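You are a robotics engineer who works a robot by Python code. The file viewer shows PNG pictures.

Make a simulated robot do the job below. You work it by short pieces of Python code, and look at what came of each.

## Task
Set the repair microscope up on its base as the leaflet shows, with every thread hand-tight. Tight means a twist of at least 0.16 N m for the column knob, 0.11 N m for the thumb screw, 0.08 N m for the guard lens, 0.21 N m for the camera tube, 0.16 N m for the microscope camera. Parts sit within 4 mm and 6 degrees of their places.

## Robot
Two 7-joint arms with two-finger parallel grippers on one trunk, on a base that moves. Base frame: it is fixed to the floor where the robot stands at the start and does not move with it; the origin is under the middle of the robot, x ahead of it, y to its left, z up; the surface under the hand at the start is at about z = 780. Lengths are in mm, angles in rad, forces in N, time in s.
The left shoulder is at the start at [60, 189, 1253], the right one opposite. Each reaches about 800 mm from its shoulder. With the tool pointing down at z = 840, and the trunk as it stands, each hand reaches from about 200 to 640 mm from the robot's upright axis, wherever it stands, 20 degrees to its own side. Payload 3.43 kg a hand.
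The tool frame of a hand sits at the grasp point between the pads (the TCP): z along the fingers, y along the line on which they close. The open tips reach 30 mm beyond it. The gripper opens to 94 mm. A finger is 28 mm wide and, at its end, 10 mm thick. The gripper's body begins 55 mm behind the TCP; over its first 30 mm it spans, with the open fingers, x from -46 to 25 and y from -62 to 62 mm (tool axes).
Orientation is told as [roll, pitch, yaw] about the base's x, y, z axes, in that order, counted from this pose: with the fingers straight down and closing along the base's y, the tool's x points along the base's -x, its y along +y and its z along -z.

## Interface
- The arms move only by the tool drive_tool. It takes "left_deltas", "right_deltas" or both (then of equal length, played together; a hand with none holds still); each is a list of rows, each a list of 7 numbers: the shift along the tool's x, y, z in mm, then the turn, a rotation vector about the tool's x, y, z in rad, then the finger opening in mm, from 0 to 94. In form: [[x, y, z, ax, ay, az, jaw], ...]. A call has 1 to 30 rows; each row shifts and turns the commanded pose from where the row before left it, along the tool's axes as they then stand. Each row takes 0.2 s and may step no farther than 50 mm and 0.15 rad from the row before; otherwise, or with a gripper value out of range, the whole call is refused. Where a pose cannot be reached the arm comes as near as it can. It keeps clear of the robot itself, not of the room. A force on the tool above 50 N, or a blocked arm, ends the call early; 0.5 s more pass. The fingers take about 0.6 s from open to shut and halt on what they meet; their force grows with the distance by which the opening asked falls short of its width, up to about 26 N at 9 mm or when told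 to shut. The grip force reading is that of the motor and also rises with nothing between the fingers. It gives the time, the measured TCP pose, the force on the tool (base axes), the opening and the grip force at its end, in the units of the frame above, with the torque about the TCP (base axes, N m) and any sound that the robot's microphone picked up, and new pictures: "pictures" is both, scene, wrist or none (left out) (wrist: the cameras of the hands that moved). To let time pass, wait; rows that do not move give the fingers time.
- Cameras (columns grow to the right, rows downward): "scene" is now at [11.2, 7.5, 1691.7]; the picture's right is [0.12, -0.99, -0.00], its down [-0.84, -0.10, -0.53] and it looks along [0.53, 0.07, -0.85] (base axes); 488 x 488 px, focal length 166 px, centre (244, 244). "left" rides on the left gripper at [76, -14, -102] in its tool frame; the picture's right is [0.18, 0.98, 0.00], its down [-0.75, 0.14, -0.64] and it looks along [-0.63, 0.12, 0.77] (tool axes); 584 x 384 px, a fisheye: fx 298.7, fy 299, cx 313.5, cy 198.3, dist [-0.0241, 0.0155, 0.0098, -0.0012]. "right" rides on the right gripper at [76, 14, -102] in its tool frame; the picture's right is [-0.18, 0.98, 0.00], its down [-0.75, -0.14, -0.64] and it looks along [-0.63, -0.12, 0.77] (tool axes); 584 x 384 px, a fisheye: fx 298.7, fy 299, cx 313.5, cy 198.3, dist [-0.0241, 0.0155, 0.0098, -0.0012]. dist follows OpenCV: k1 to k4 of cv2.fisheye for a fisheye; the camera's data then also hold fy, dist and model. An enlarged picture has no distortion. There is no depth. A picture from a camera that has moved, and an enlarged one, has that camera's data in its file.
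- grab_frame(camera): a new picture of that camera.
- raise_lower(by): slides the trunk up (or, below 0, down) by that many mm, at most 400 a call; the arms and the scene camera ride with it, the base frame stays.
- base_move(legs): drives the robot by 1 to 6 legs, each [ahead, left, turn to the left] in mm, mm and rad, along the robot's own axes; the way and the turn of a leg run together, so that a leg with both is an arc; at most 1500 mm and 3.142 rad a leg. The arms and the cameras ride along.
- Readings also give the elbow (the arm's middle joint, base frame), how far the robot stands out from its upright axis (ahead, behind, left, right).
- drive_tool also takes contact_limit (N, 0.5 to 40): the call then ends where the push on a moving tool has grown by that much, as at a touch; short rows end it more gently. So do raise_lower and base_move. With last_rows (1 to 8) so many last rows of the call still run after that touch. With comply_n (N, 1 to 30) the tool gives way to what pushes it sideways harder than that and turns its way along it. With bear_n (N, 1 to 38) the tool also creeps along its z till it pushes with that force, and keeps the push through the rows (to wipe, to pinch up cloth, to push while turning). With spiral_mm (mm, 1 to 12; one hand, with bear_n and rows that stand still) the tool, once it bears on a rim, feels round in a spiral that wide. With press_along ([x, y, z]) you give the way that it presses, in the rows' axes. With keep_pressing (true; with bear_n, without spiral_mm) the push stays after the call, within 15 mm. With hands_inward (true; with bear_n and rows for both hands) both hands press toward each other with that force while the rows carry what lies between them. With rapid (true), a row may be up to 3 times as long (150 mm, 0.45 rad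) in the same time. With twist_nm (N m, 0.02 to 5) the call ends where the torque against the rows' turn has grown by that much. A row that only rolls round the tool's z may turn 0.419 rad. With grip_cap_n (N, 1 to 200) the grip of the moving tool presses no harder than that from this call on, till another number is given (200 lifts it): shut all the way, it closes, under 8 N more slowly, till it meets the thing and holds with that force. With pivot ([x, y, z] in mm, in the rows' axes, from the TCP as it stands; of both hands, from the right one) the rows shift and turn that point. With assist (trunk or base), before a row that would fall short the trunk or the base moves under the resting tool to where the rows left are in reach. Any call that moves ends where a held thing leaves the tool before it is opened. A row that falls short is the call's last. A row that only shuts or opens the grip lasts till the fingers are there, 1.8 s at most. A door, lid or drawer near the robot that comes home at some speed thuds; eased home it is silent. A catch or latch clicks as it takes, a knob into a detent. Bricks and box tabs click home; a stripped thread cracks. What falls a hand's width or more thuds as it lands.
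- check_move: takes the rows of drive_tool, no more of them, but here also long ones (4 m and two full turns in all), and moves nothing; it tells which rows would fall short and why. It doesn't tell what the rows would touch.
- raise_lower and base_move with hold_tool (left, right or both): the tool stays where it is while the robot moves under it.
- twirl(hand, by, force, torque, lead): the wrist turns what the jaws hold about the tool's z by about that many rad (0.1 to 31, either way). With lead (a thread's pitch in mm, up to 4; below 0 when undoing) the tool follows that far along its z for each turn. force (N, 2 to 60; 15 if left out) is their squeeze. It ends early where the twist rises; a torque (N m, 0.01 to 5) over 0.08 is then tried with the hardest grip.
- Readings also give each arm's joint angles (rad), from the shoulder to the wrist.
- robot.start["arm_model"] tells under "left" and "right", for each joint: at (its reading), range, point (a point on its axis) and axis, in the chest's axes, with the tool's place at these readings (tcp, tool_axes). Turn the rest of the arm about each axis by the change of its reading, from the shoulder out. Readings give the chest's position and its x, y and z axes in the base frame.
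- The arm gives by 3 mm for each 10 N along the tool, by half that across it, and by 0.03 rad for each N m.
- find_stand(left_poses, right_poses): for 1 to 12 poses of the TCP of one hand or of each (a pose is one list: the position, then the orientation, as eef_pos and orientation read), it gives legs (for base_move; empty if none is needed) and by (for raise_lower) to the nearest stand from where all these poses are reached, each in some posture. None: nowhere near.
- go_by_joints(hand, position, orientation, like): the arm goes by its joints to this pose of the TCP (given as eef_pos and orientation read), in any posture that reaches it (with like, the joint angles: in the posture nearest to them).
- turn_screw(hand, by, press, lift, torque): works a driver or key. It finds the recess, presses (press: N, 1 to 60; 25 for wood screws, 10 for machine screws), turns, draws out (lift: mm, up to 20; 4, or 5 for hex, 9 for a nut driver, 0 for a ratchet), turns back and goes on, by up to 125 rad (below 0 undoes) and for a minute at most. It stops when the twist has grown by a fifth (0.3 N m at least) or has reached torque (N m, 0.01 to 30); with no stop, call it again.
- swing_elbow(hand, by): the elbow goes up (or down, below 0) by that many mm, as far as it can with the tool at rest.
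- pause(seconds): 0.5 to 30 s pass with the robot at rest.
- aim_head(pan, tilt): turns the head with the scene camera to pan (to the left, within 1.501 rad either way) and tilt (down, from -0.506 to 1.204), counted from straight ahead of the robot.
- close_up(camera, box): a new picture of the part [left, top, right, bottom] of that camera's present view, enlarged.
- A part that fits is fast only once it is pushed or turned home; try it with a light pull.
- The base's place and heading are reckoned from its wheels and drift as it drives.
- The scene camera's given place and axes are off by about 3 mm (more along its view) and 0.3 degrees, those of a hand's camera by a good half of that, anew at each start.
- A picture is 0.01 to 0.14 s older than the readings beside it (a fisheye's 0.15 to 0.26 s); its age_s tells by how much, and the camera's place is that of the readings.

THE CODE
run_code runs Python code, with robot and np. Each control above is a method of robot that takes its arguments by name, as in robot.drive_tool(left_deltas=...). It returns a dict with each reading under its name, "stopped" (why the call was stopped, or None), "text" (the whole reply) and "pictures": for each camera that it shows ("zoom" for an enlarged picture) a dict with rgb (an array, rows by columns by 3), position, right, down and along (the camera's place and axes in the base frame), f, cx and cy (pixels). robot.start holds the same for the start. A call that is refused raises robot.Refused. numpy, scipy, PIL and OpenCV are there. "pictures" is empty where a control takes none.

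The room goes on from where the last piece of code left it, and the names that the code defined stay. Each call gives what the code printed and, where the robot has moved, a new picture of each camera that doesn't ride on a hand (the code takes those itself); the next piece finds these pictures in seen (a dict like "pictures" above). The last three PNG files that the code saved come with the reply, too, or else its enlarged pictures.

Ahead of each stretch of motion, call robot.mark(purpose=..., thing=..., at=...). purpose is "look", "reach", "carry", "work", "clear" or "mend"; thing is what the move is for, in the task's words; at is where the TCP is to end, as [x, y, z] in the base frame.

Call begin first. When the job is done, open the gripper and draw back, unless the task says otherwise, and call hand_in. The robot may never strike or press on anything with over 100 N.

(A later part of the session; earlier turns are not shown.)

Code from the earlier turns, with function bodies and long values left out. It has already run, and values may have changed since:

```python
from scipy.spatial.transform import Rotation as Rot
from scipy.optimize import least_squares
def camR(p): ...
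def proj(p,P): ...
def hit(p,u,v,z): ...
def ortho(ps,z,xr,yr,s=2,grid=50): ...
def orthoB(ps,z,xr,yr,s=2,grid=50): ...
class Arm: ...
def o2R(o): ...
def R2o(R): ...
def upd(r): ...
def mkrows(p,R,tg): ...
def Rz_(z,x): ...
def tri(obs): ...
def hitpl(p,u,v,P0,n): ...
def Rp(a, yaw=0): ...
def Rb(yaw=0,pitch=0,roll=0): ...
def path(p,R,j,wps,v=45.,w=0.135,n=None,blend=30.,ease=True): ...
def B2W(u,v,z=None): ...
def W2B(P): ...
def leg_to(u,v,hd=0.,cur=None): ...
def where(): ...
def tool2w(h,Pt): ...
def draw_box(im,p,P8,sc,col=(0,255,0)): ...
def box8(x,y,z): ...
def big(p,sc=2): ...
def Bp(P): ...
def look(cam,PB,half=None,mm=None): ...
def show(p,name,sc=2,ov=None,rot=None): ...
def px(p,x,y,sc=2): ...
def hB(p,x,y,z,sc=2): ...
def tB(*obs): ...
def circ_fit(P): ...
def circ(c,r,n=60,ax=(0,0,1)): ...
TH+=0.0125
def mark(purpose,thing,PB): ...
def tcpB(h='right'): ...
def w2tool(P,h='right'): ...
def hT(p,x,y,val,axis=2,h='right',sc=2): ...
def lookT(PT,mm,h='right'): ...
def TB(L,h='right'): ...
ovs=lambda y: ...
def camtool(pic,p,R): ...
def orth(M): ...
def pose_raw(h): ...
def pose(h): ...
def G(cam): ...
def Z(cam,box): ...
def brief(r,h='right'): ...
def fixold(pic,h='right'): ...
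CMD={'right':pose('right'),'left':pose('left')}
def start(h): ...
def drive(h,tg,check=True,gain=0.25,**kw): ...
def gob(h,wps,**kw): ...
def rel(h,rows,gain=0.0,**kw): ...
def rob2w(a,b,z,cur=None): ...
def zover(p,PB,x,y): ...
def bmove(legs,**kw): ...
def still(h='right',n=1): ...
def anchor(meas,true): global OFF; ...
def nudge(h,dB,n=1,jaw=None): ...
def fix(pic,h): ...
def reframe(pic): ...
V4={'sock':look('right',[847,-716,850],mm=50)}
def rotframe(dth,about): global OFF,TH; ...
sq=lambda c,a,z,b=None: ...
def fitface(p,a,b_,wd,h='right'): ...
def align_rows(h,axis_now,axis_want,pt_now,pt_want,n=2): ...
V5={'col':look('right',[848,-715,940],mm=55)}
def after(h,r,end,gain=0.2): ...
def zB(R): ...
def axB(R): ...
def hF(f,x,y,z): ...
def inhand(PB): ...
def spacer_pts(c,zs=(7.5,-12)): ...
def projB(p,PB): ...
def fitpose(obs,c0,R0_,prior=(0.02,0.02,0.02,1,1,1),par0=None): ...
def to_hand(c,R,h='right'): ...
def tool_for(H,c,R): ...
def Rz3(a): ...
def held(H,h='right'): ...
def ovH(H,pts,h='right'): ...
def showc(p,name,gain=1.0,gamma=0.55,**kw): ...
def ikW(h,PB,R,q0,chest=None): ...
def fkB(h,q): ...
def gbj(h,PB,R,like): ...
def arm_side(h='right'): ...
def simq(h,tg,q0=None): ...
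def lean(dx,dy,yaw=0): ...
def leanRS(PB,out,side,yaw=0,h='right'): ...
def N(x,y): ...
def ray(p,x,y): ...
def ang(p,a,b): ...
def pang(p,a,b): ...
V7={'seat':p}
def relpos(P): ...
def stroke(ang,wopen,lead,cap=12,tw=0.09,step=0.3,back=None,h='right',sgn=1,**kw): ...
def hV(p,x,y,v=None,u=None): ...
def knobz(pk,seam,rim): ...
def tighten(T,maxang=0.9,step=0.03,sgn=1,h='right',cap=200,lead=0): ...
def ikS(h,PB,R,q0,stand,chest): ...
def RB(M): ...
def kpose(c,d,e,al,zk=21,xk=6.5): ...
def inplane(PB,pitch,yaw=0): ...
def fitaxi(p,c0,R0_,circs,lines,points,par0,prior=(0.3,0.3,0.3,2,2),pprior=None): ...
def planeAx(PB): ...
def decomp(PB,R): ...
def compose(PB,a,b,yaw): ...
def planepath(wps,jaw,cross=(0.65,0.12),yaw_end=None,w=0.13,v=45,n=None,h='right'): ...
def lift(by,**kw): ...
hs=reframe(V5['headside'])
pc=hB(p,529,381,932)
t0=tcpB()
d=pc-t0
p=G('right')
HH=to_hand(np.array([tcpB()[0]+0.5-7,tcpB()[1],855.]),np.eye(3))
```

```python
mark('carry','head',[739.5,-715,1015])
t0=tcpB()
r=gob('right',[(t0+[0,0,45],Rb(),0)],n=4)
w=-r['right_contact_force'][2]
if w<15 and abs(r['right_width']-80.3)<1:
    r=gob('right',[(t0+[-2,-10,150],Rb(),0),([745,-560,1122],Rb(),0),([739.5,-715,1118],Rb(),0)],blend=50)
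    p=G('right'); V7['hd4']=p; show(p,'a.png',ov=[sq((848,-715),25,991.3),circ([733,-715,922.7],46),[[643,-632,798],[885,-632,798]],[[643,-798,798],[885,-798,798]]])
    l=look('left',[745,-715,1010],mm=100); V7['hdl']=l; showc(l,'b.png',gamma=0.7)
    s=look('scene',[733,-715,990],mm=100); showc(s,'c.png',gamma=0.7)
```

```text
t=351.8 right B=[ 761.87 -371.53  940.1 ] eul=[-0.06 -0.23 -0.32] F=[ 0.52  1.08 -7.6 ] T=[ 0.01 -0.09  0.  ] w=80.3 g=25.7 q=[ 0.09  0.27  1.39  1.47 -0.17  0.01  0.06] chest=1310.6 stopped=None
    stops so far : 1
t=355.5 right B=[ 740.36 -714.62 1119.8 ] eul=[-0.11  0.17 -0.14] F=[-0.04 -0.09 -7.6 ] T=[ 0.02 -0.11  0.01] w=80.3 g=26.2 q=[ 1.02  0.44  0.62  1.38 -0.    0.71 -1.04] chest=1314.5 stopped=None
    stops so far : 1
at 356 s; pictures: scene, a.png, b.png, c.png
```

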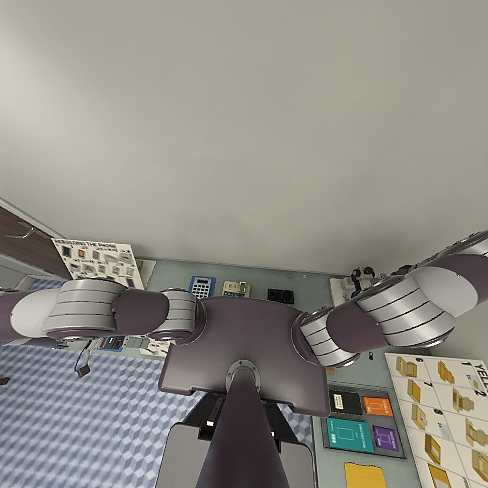

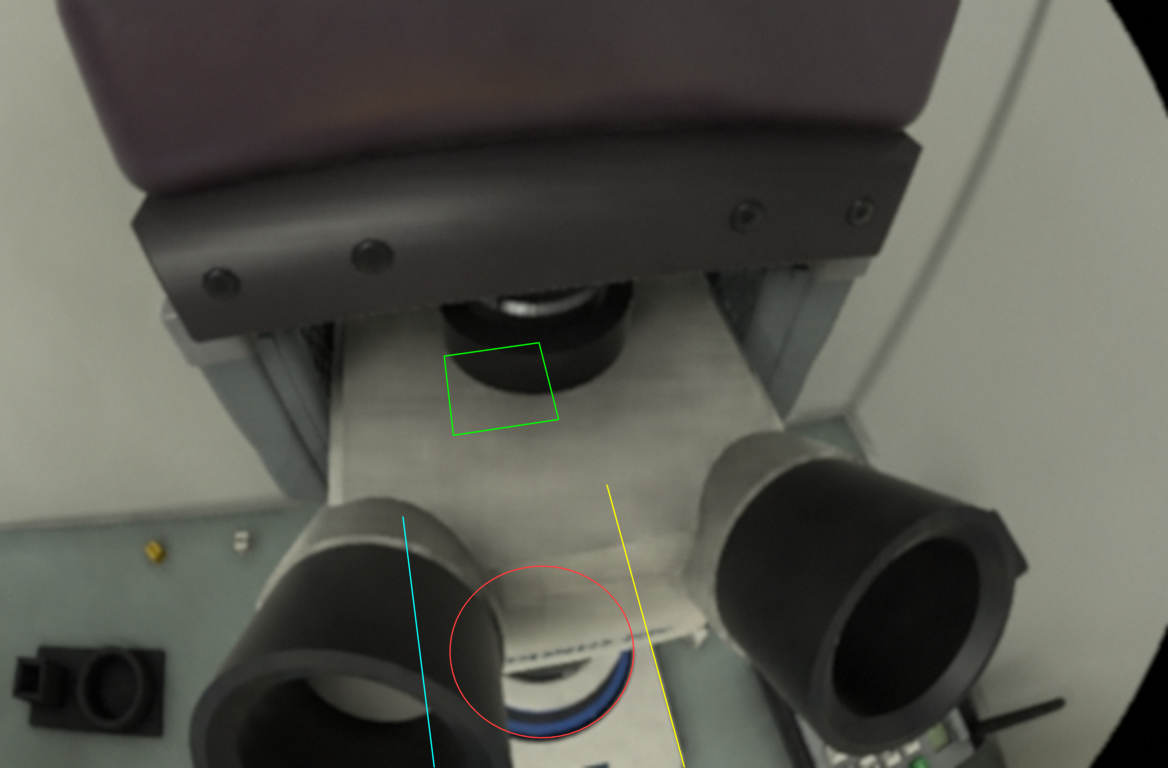

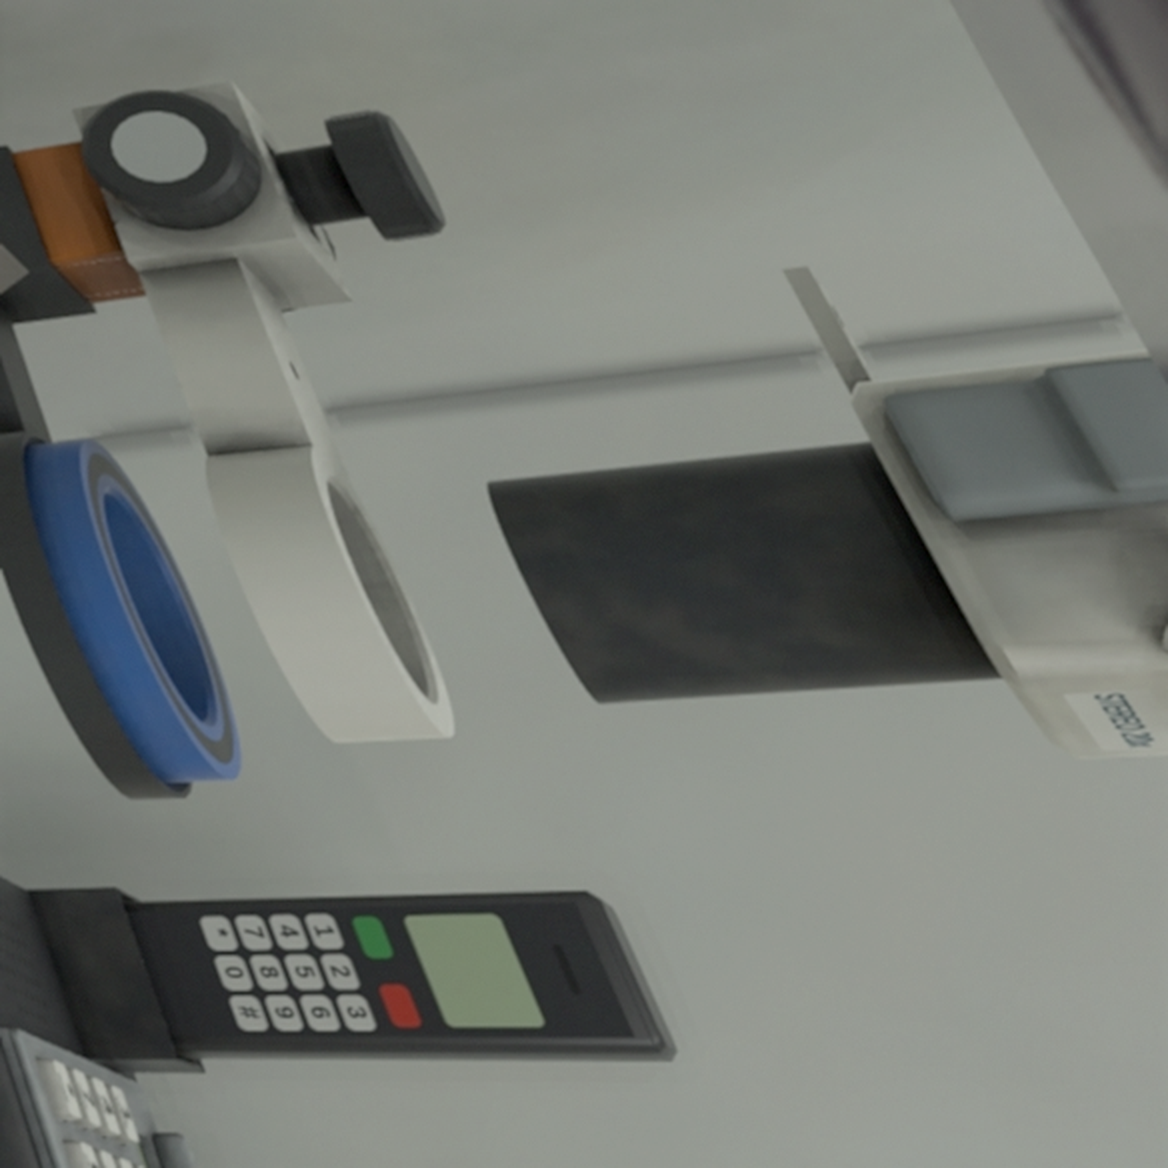

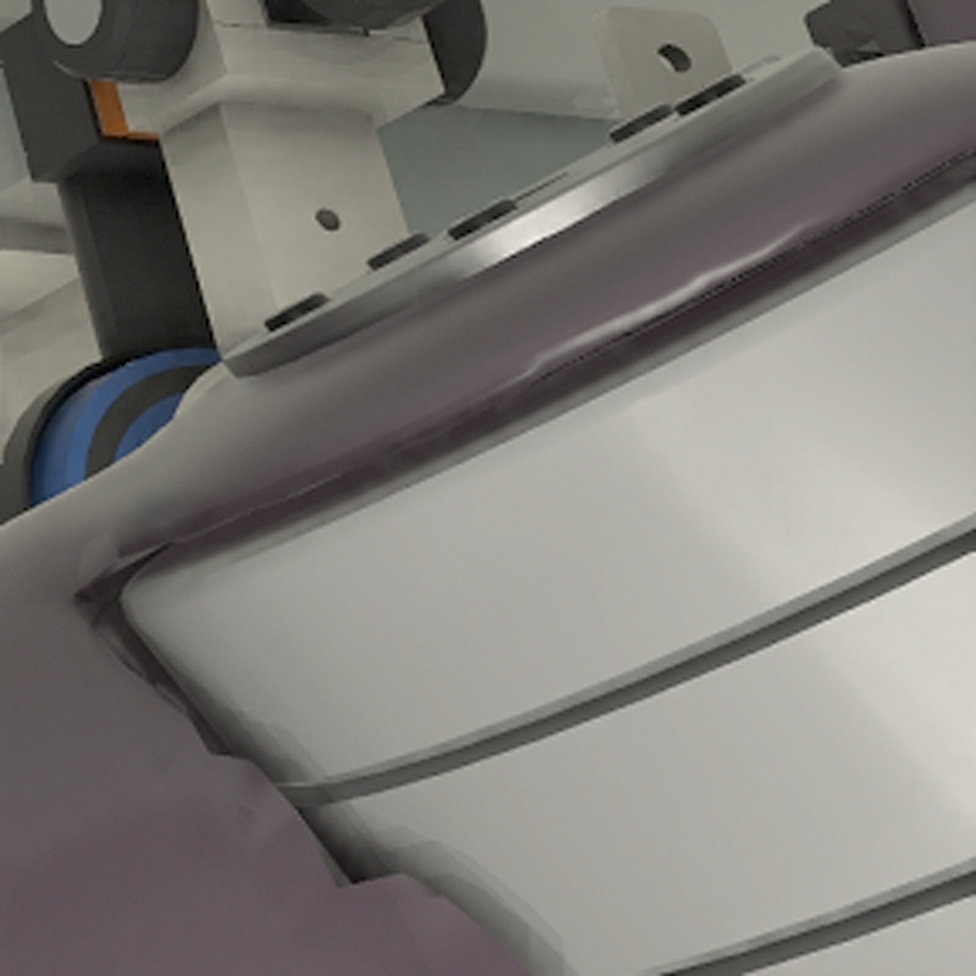

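```python
l=V7['hdl']; V7['hds']=s
cl=W2B(l['position']); dv=np.array([733,-715])-cl[:2]; dv/=np.linalg.norm(dv); print(cl,dv)
def hP(p,x,y,c,n):
    q=px(p,x,y); return W2B(hitpl(q[0],q[1],q[2],Bp(c),Rot.from_euler('z',TH).apply(n)))
n=np.r_[dv,0]; side=np.array([-dv[1],dv[0],0])
def sd(a,c=[733,-715,980]): P_=hP(l,*a,c,n); return np.round([(P_-c)@side,P_[2]],1)
print('barrel bottom',sd((489,485)),sd((599,702)),'top',sd((870,443)),sd((998,678)))
print('ring hole',sd((329,481)),sd((436,701)),'outer',sd((453,734)),sd((335,741)))
print('ring light',sd((104,484)),sd((208,722)),sd((240,775)),sd((160,783)),'bracket',sd((188,793)),sd((130,797)))
print('bar hole',hV(l,295,371,v=-715),'tab',hV(l,838,318,v=-715),hV(l,785,271,v=-704),hV(l,808,268,v=-704))
print('scene',hB(s,328,219,973.5),hB(s,675,58,1118.5-41.35+5),hB(s,675,58,1118.5-41.35+7))
p=look('right',[700,-715,940],mm=50); show(p,'a.png',ov=[circ([733,-715,922.7],46),circ([733,-715,973.5],39),circ([733,-715,973.5],30.5)])
```

```text
[ 389.82  315.17 1120.49] [ 0.32 -0.95]
barrel bottom [  26.1 1011.3] [ -28.5 1011.4] top [  26.5 1086.5] [ -28.8 1085.6]
ring hole [ 31.4 978.6] [-25.7 979. ] outer [-34.  979.3] [-34.  953.9]
ring light [ 37.2 928.1] [-27.2 927.8] [-41.1 929.7] [-42.  910.8] bracket [-44.9 916.3] [-45.2 902.5]
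bar hole [ 798.37 -715.    980.03] tab [ 793.62 -715.   1092.88] [ 803.22 -704.   1088.42] [ 803.18 -704.   1092.84]
scene [ 802.17 -712.23  973.5 ] [ 800.17 -716.22 1082.15] [ 799.22 -714.52 1084.15]
at 356 s; pictures: a.png
```

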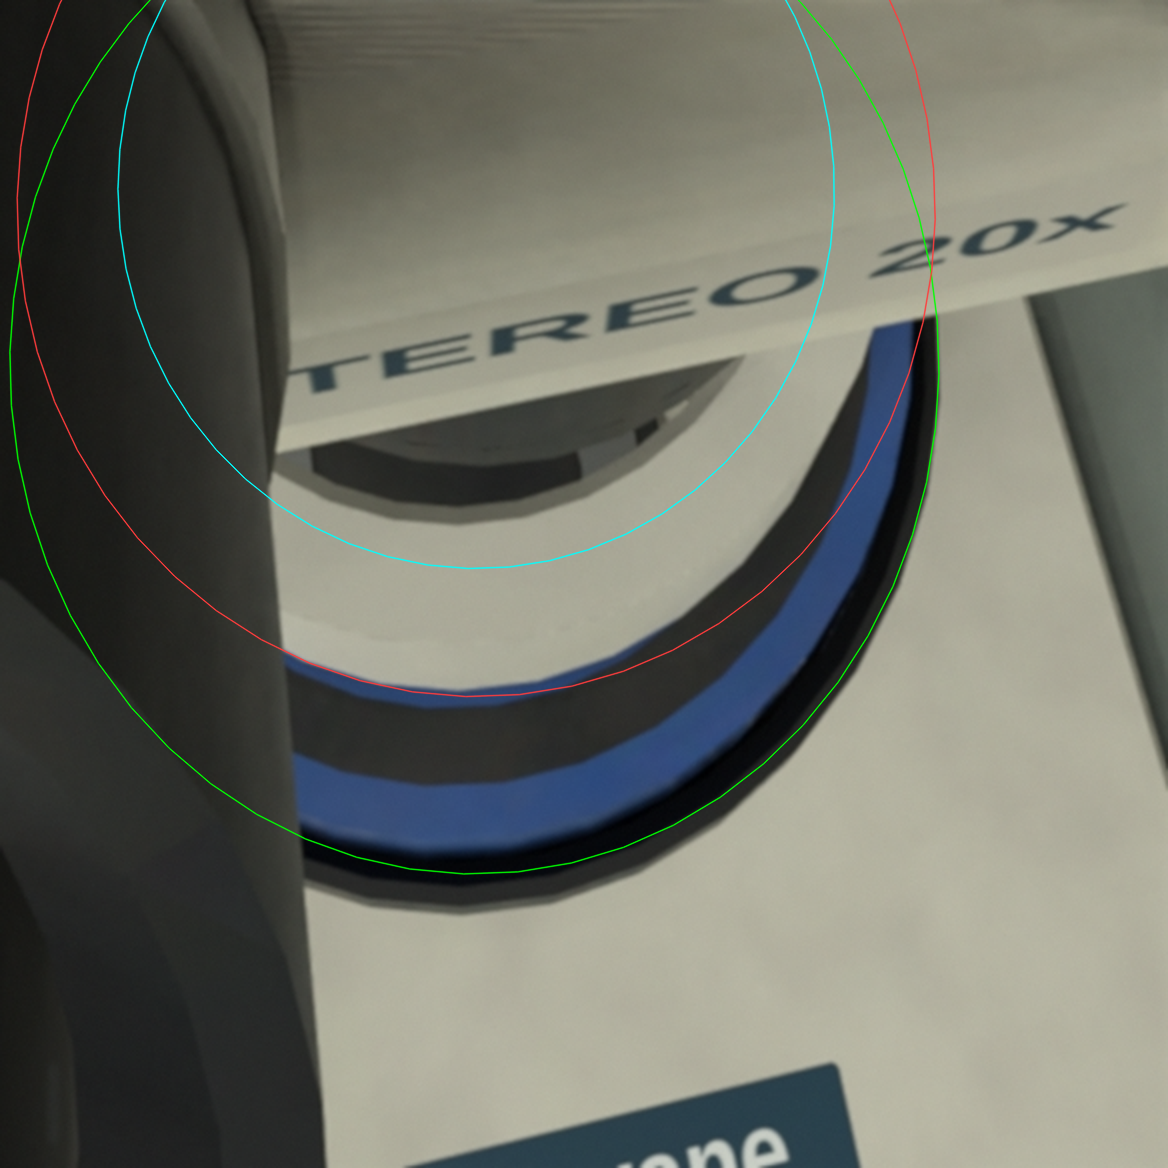

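```python
def cfit_r(P,r,c0):
    P=np.array(P)[:,:2]; s=least_squares(lambda c:np.linalg.norm(P-c,axis=1)-r,np.array(c0,float)); return s.x,np.abs(s.fun).max()
ro=[hB(p,*a,973.5) for a in [(283,650),(370,680),(460,691),(540,681),(620,655),(690,615),(745,565),(795,500),(835,430),(870,345)]]
ri=[hB(p,*a,973.5) for a in [(275,475),(325,503),(390,519),(460,524),(525,517),(590,493),(650,457),(700,413),(745,357)]]
bb=[hB(p,*a,1005.5) for a in [(350,437),(420,458),(480,466),(560,455),(640,425),(700,388),(735,360)]]
print('outer',circ_fit(ro),'chamfer',circ_fit(ri),'barrel',circ_fit(bb),cfit_r(bb,27.4,(733,-715)),tcpB())
```

```text
outer (array([ 730.6 , -712.74]), np.float64(35.757144713664715), np.float64(0.2824183736347834)) chamfer (array([ 736.11, -713.31]), np.float64(30.213718751961757), np.float64(0.12711573565577794)) barrel (array([ 731.19, -714.98]), np.float64(27.477630652324834), np.float64(0.1325511155269048)) (array([ 731.11, -714.98]), np.float64(0.12929941851823656)) [ 739.79 -714.53 1118.87]
at 356 s; pictures: none, as the robot has not moved
```

```python
r=rel('right',nudge('right',[2.5,0.9,-10])+nudge('right',[1.6,0.5,-12])+nudge('right',[0,0,-5]))
l=look('left',[745,-715,990],mm=60); showc(l,'b.png',gamma=0.7)
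p=look('right',[705,-715,975],mm=35); show(p,'a.png')
```

```text
t=356.7 right B=[ 742.71 -711.88 1092.9 ] eul=[-0.23  0.11 -0.14] F=[ 0.87  0.31 -6.7 ] T=[ 0.   -0.1  -0.04] w=80.3 g=25.8 q=[ 1.01  0.49  0.64  1.36 -0.    0.65 -1.03] chest=1314.5 stopped=None
    stops so far : 1
at 357 s; pictures: scene, b.png, a.png
```

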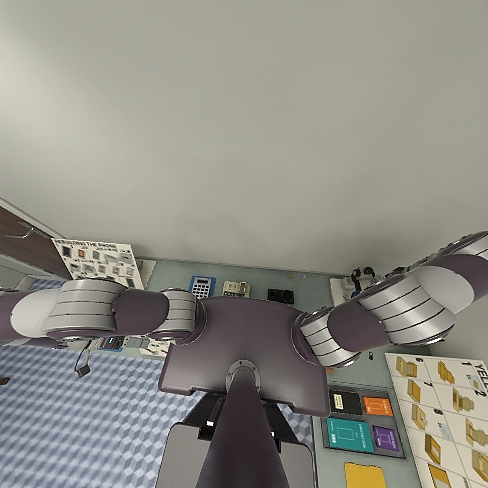

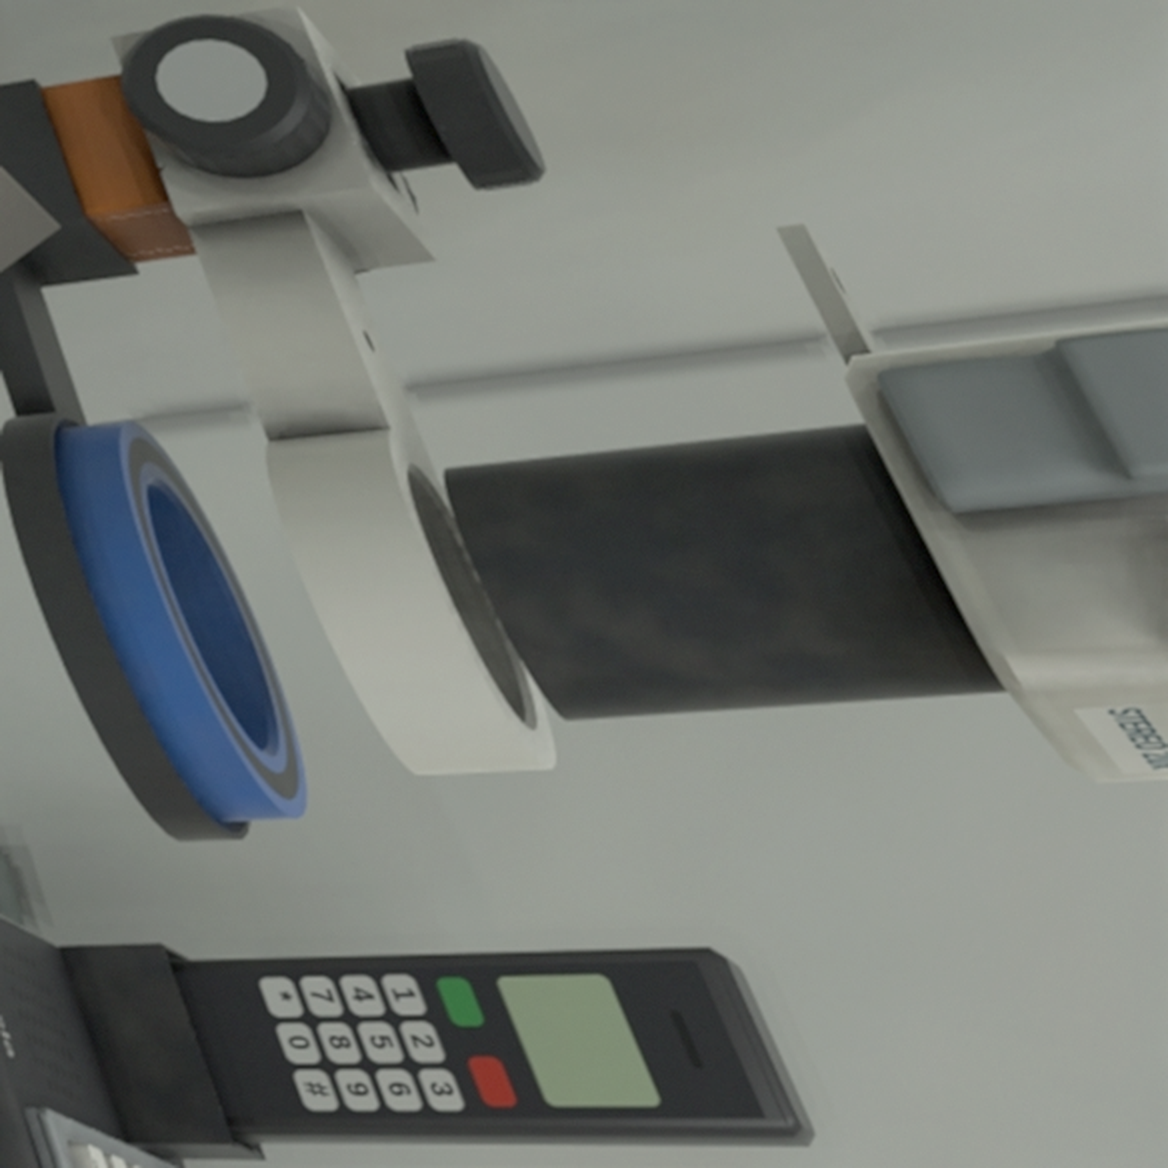

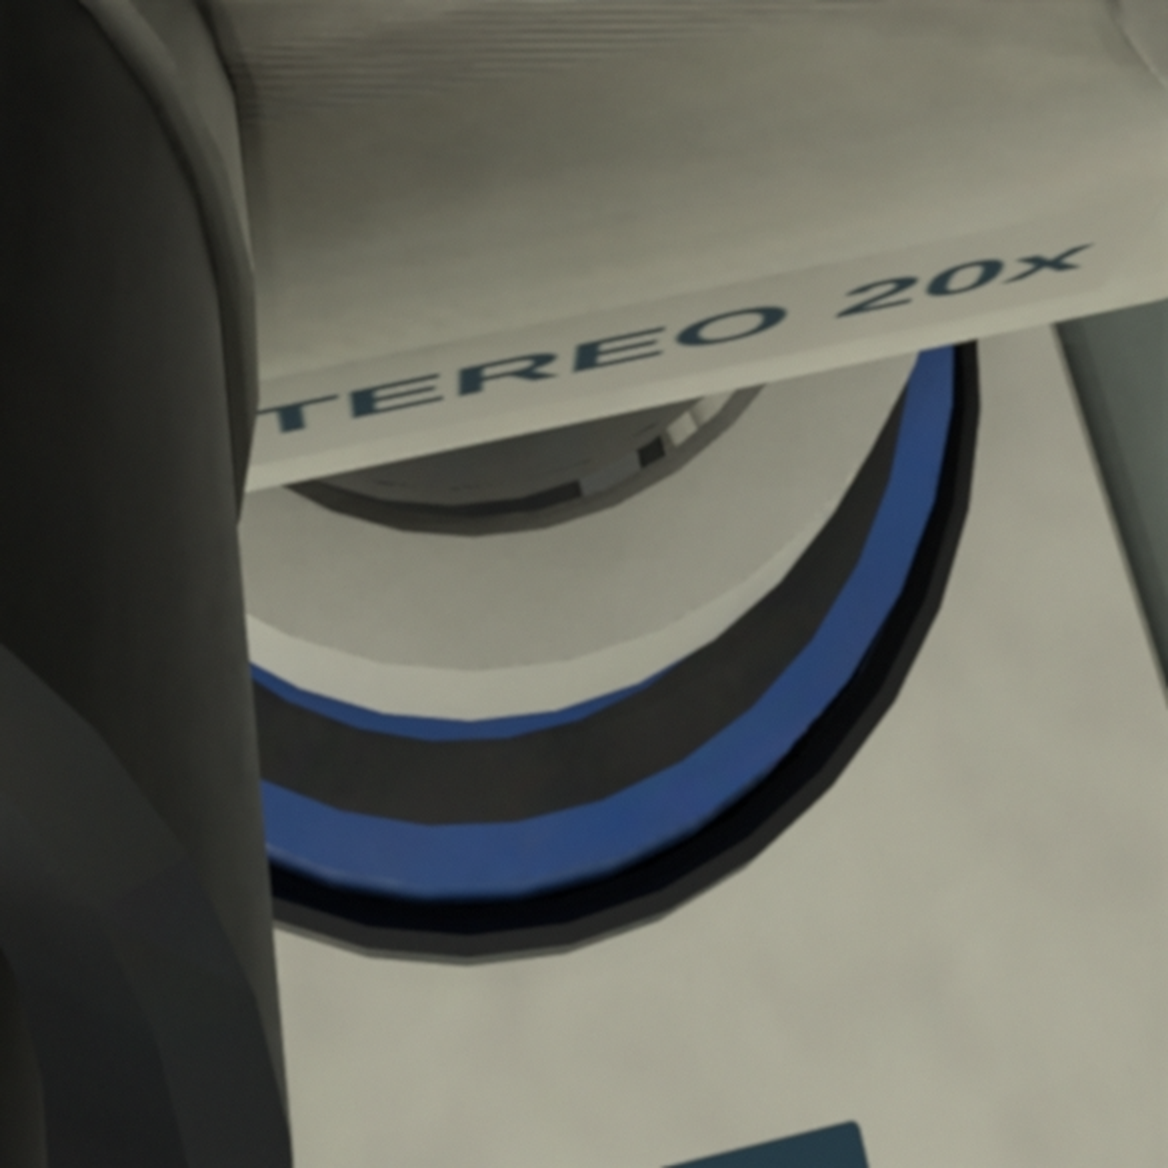

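```python
r=rel('right',[[0,0,3,0,0,0,0]]*4+[[0,0,5,0,0,0,0]]*12,comply_n=2,contact_limit=12)
l=look('left',[780,-715,975],mm=60); showc(l,'b.png',gamma=0.7)
s=look('scene',[797,-715,980],half=14); showc(s,'c.png',gamma=0.7); V7['hds2']=s
```

```text
t=360.3 right B=[ 744.53 -713.54 1020.3 ] eul=[-0.23  0.11 -0.03] F=[ 1.08 -0.52 -8.  ] T=[-0.04 -0.14  0.  ] w=80.3 g=26.1 q=[ 1.01  0.66  0.68  1.27 -0.01  0.52 -1.03] chest=1314.5 stopped=None
    stops so far : 1
at 360 s; pictures: scene, b.png, c.png
```

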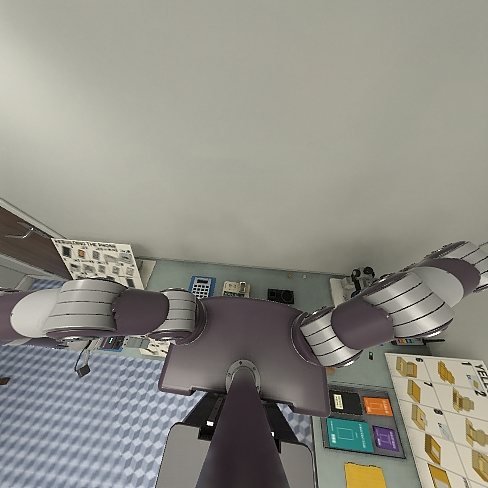

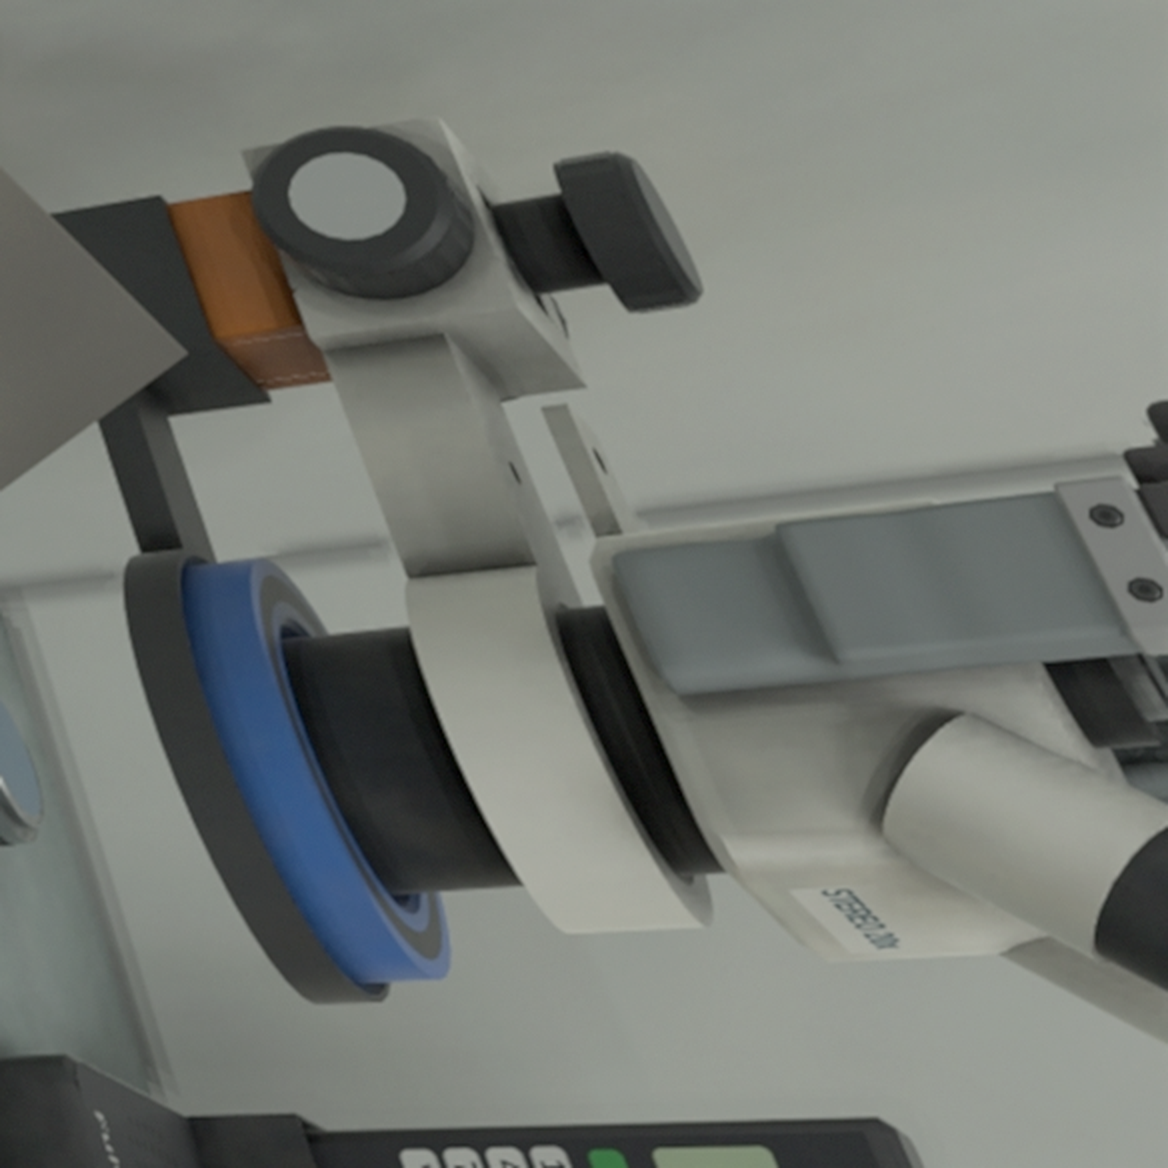

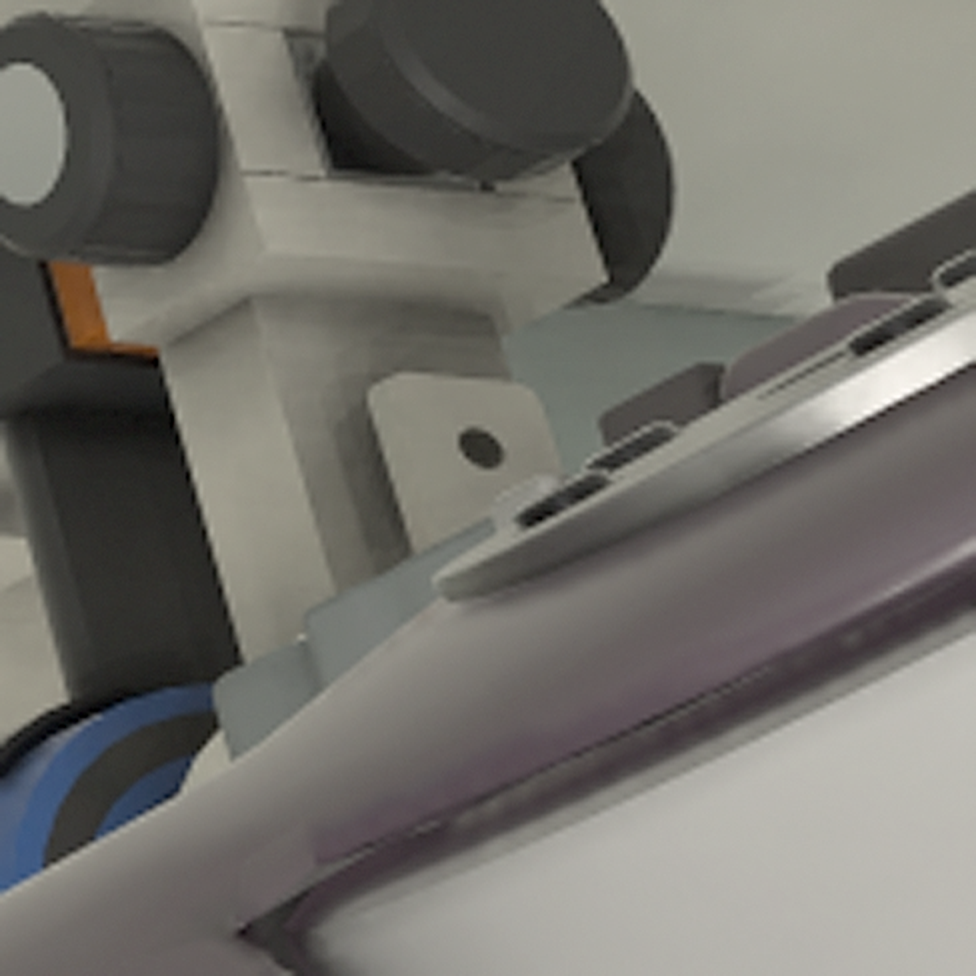

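```python
a=hV(l,514,472,v=-714); b_=hV(l,601,461,v=-714); print(a,b_,b_-a, 'tab faces',hV(l,543,408,v=-703),hV(l,567,405,v=-703))
dz=b_[2]-a[2]
E=np.array([hB(s,*x,973.5) for x in [(255,297),(335,595),(497,318),(515,375)]]); print(E,'bar mid v',E[:,1].mean())
print('tab hole',hB(s,481,447,973.5+dz),'tab edges',hB(s,369,400,973.5+dz),hB(s,410,545,973.5+dz),hB(s,540,400,973.5+dz),hB(s,560,468,973.5+dz))
print('seam corners',[hB(s,*x,991.3) for x in [(246,173),(580,199)]])
s0=V7['hds']; print('old: bar hole',hB(s0,328,219,973.5),[np.round(hB(s0,*x,973.5),1) for x in [(221,107),(268,290),(374,122),(403,230)]])
```

```text
[ 798.78 -714.    979.64] [ 798.67 -714.    995.82] [-0.11  0.   16.18] tab faces [ 808.2  -703.    991.12] [ 808.11 -703.    995.55]
[[ 829.5  -694.69  973.5 ]
 [ 782.74 -693.49  973.5 ]
 [ 829.53 -730.6   973.5 ]
 [ 820.42 -730.56  973.5 ]] bar mid v -712.3368027904163
tab hole [ 801.48 -710.09  989.68] tab edges [ 807.35 -695.71  989.68] [ 785.21 -695.26  989.68] [ 809.75 -721.    989.68] [ 799.28 -720.72  989.68]
seam corners [array([ 841.77, -686.4 ,  991.3 ]), array([ 842.24, -735.57,  991.3 ])]
old: bar hole [ 802.17 -712.23  973.5 ] [array([ 828.4, -694.8,  973.5]), array([ 783.2, -693.1,  973.5]), array([ 828. , -730.4,  973.5]), array([ 801.1, -729.1,  973.5])]
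at 360 s; pictures: none, as the robot has not moved
```

```python
r=rel('right',[[0,0,3,0,0,0,0]]*2+[[0,0,2,0,0,0,0]]*5,contact_limit=10)
l=look('left',[780,-715,975],mm=60); showc(l,'b.png',gamma=0.7)
s=look('scene',[797,-715,980],half=12); showc(s,'c.png',gamma=0.9); V7['hds3']=s
```

```text
t=362.4 right B=[ 743.73 -713.66 1011.2 ] eul=[-0.   -0.46 -0.2 ] F=[-0.54 -1.4  -5.3 ] T=[-0.01 -0.14  0.01] w=80.3 g=26.4 q=[ 1.02  0.69  0.68  1.26  0.01  0.5  -1.05] chest=1314.5 stopped=stopped in row 7 (right hand): the force on the tool changed by as much as was asked; the commanded pose now lies on the row's line, as far along as the tool got
    stops so far : 1
at 362 s; pictures: scene, b.png, c.png
```

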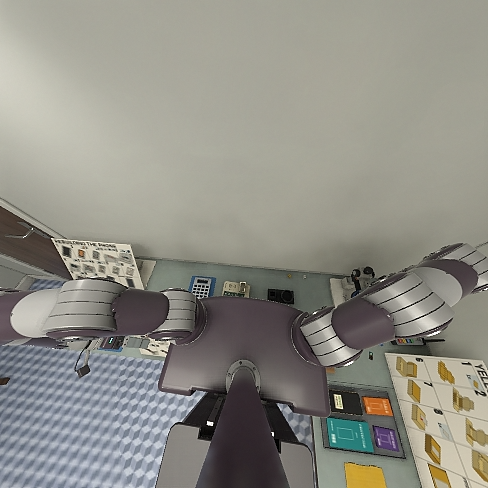

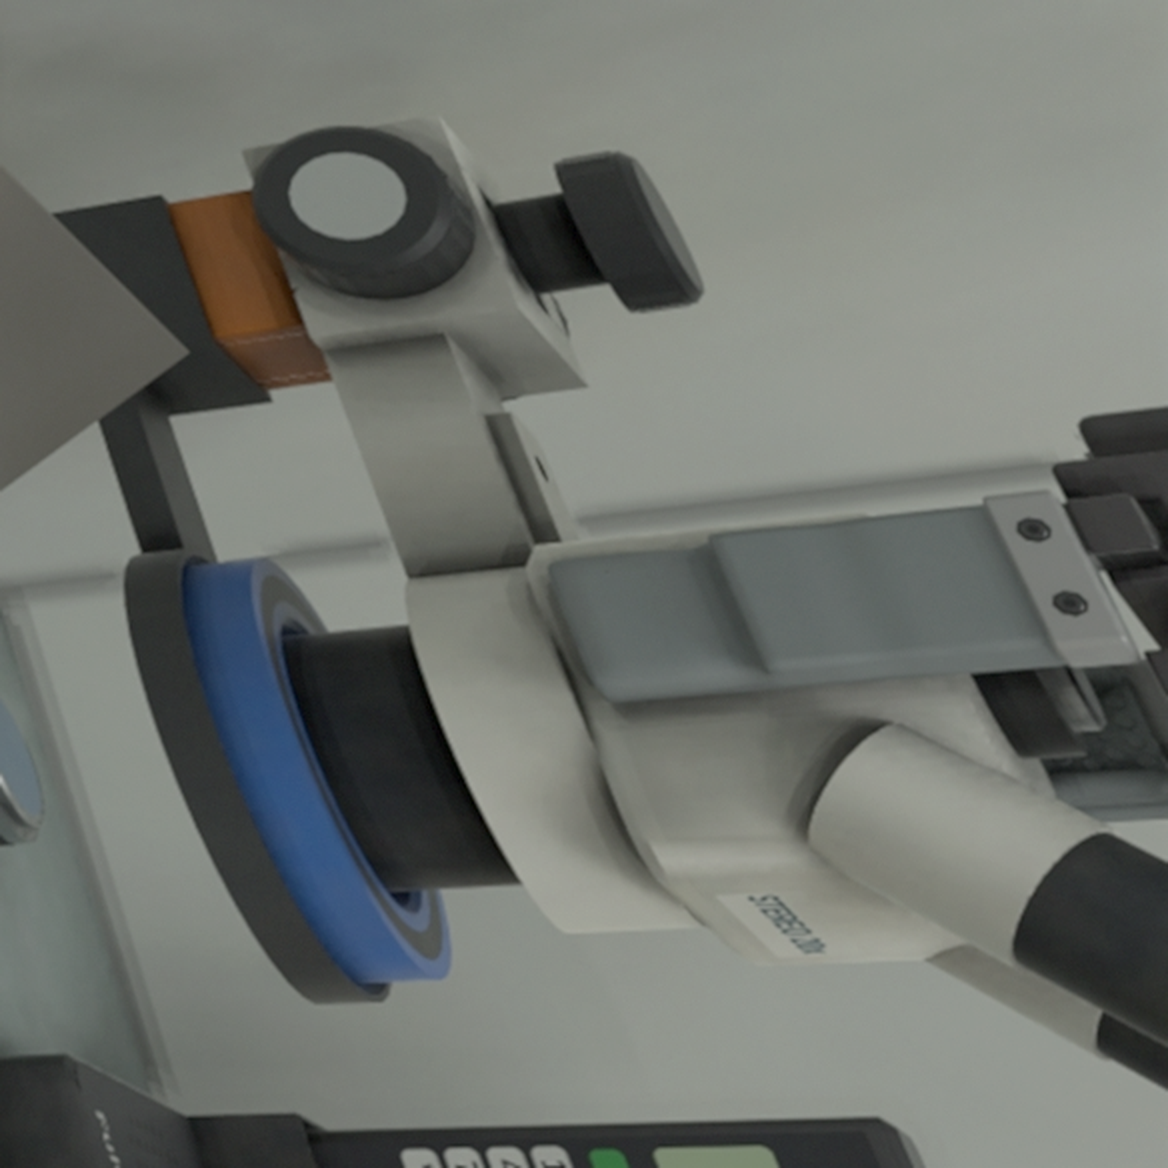

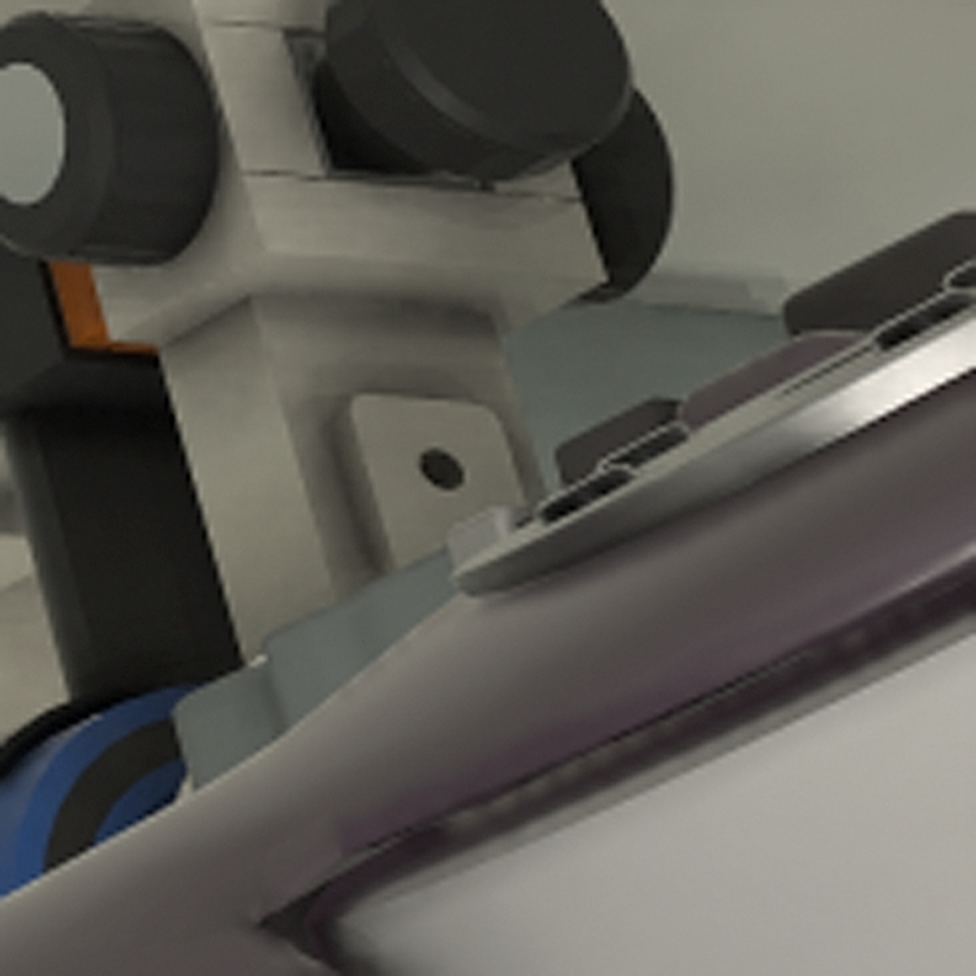

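```python
b2=hV(l,542,466,v=-714); print(b2,b2-a); dz=b2[2]-a[2]
for d_ in (dz,dz-1): print('tab hole',hB(s,441,469,973.5+d_),'tab top edges',hB(s,350,408,973.5+d_),hB(s,392,565,973.5+d_),hB(s,496,420,973.5+d_),hB(s,524,503,973.5+d_))
E=np.array([hB(s,*x,973.5) for x in [(255,297),(335,595),(497,318),(540,485)]]); print(E,'bar mid v',E[:,1].mean())
print(W2B(s['position']))
```

```text
[ 798.95 -714.    985.05] [0.17 0.   5.41]
tab hole [ 801.66 -710.82  978.91] tab top edges [ 810.13 -700.02  978.91] [ 785.85 -699.21  978.91] [ 810.28 -721.33  978.91] [ 797.45 -721.58  978.91]
tab hole [ 802.08 -711.55  977.91] tab top edges [ 810.56 -700.73  977.91] [ 786.24 -699.92  977.91] [ 810.71 -722.07  977.91] [ 797.85 -722.32  977.91]
[[ 829.26 -694.49  973.5 ]
 [ 782.48 -693.28  973.5 ]
 [ 829.29 -730.42  973.5 ]
 [ 802.76 -728.84  973.5 ]] bar mid v -711.759006569363
[ 480.83 -147.4  1753.7 ]
at 362 s; pictures: none, as the robot has not moved
```

```python
mark('clear','head',[785,-690,1105])
r=rel('right',[[0,0,0,0,0,0,92]])
t0=tcpB()
r=gob('right',[(t0+[0,0,55],Rb(),92),([775,-712,1098],Rb(),70),([800,-712,1105],Rb(),50)],blend=20)
p=look('right',[790,-715,990],mm=45); V7['tab']=p; showc(p,'a.png',gamma=0.8)
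p=G('right'); show(p,'b.png')
```

```text
t=363.6 right B=[ 743.59 -712.65 1010.4 ] eul=[-0.17 -0.06 -0.2 ] F=[-0.26 -0.11 -0.1 ] T=[-0.01  0.05  0.  ] w=92.4 g=0.1 q=[ 1.01  0.69  0.68  1.26 -0.    0.51 -1.03] chest=1314.5 stopped=None
    left_mean force : [0.03, -0.04, -0.26]
    right_mean force : [-0.08, -0.41, -0.58]
    stops so far : 1
t=365.2 right B=[ 800.43 -710.85 1106.3 ] eul=[-0.46  0.52 -0.14] F=[-0.34  0.24  0.  ] T=[0.   0.03 0.01] w=49.6 g=0.1 q=[ 0.9   0.59  0.55  1.24 -0.02  0.76 -0.91] chest=1314.5 stopped=None
    stops so far : 1
at 365 s; pictures: scene, a.png, b.png
```

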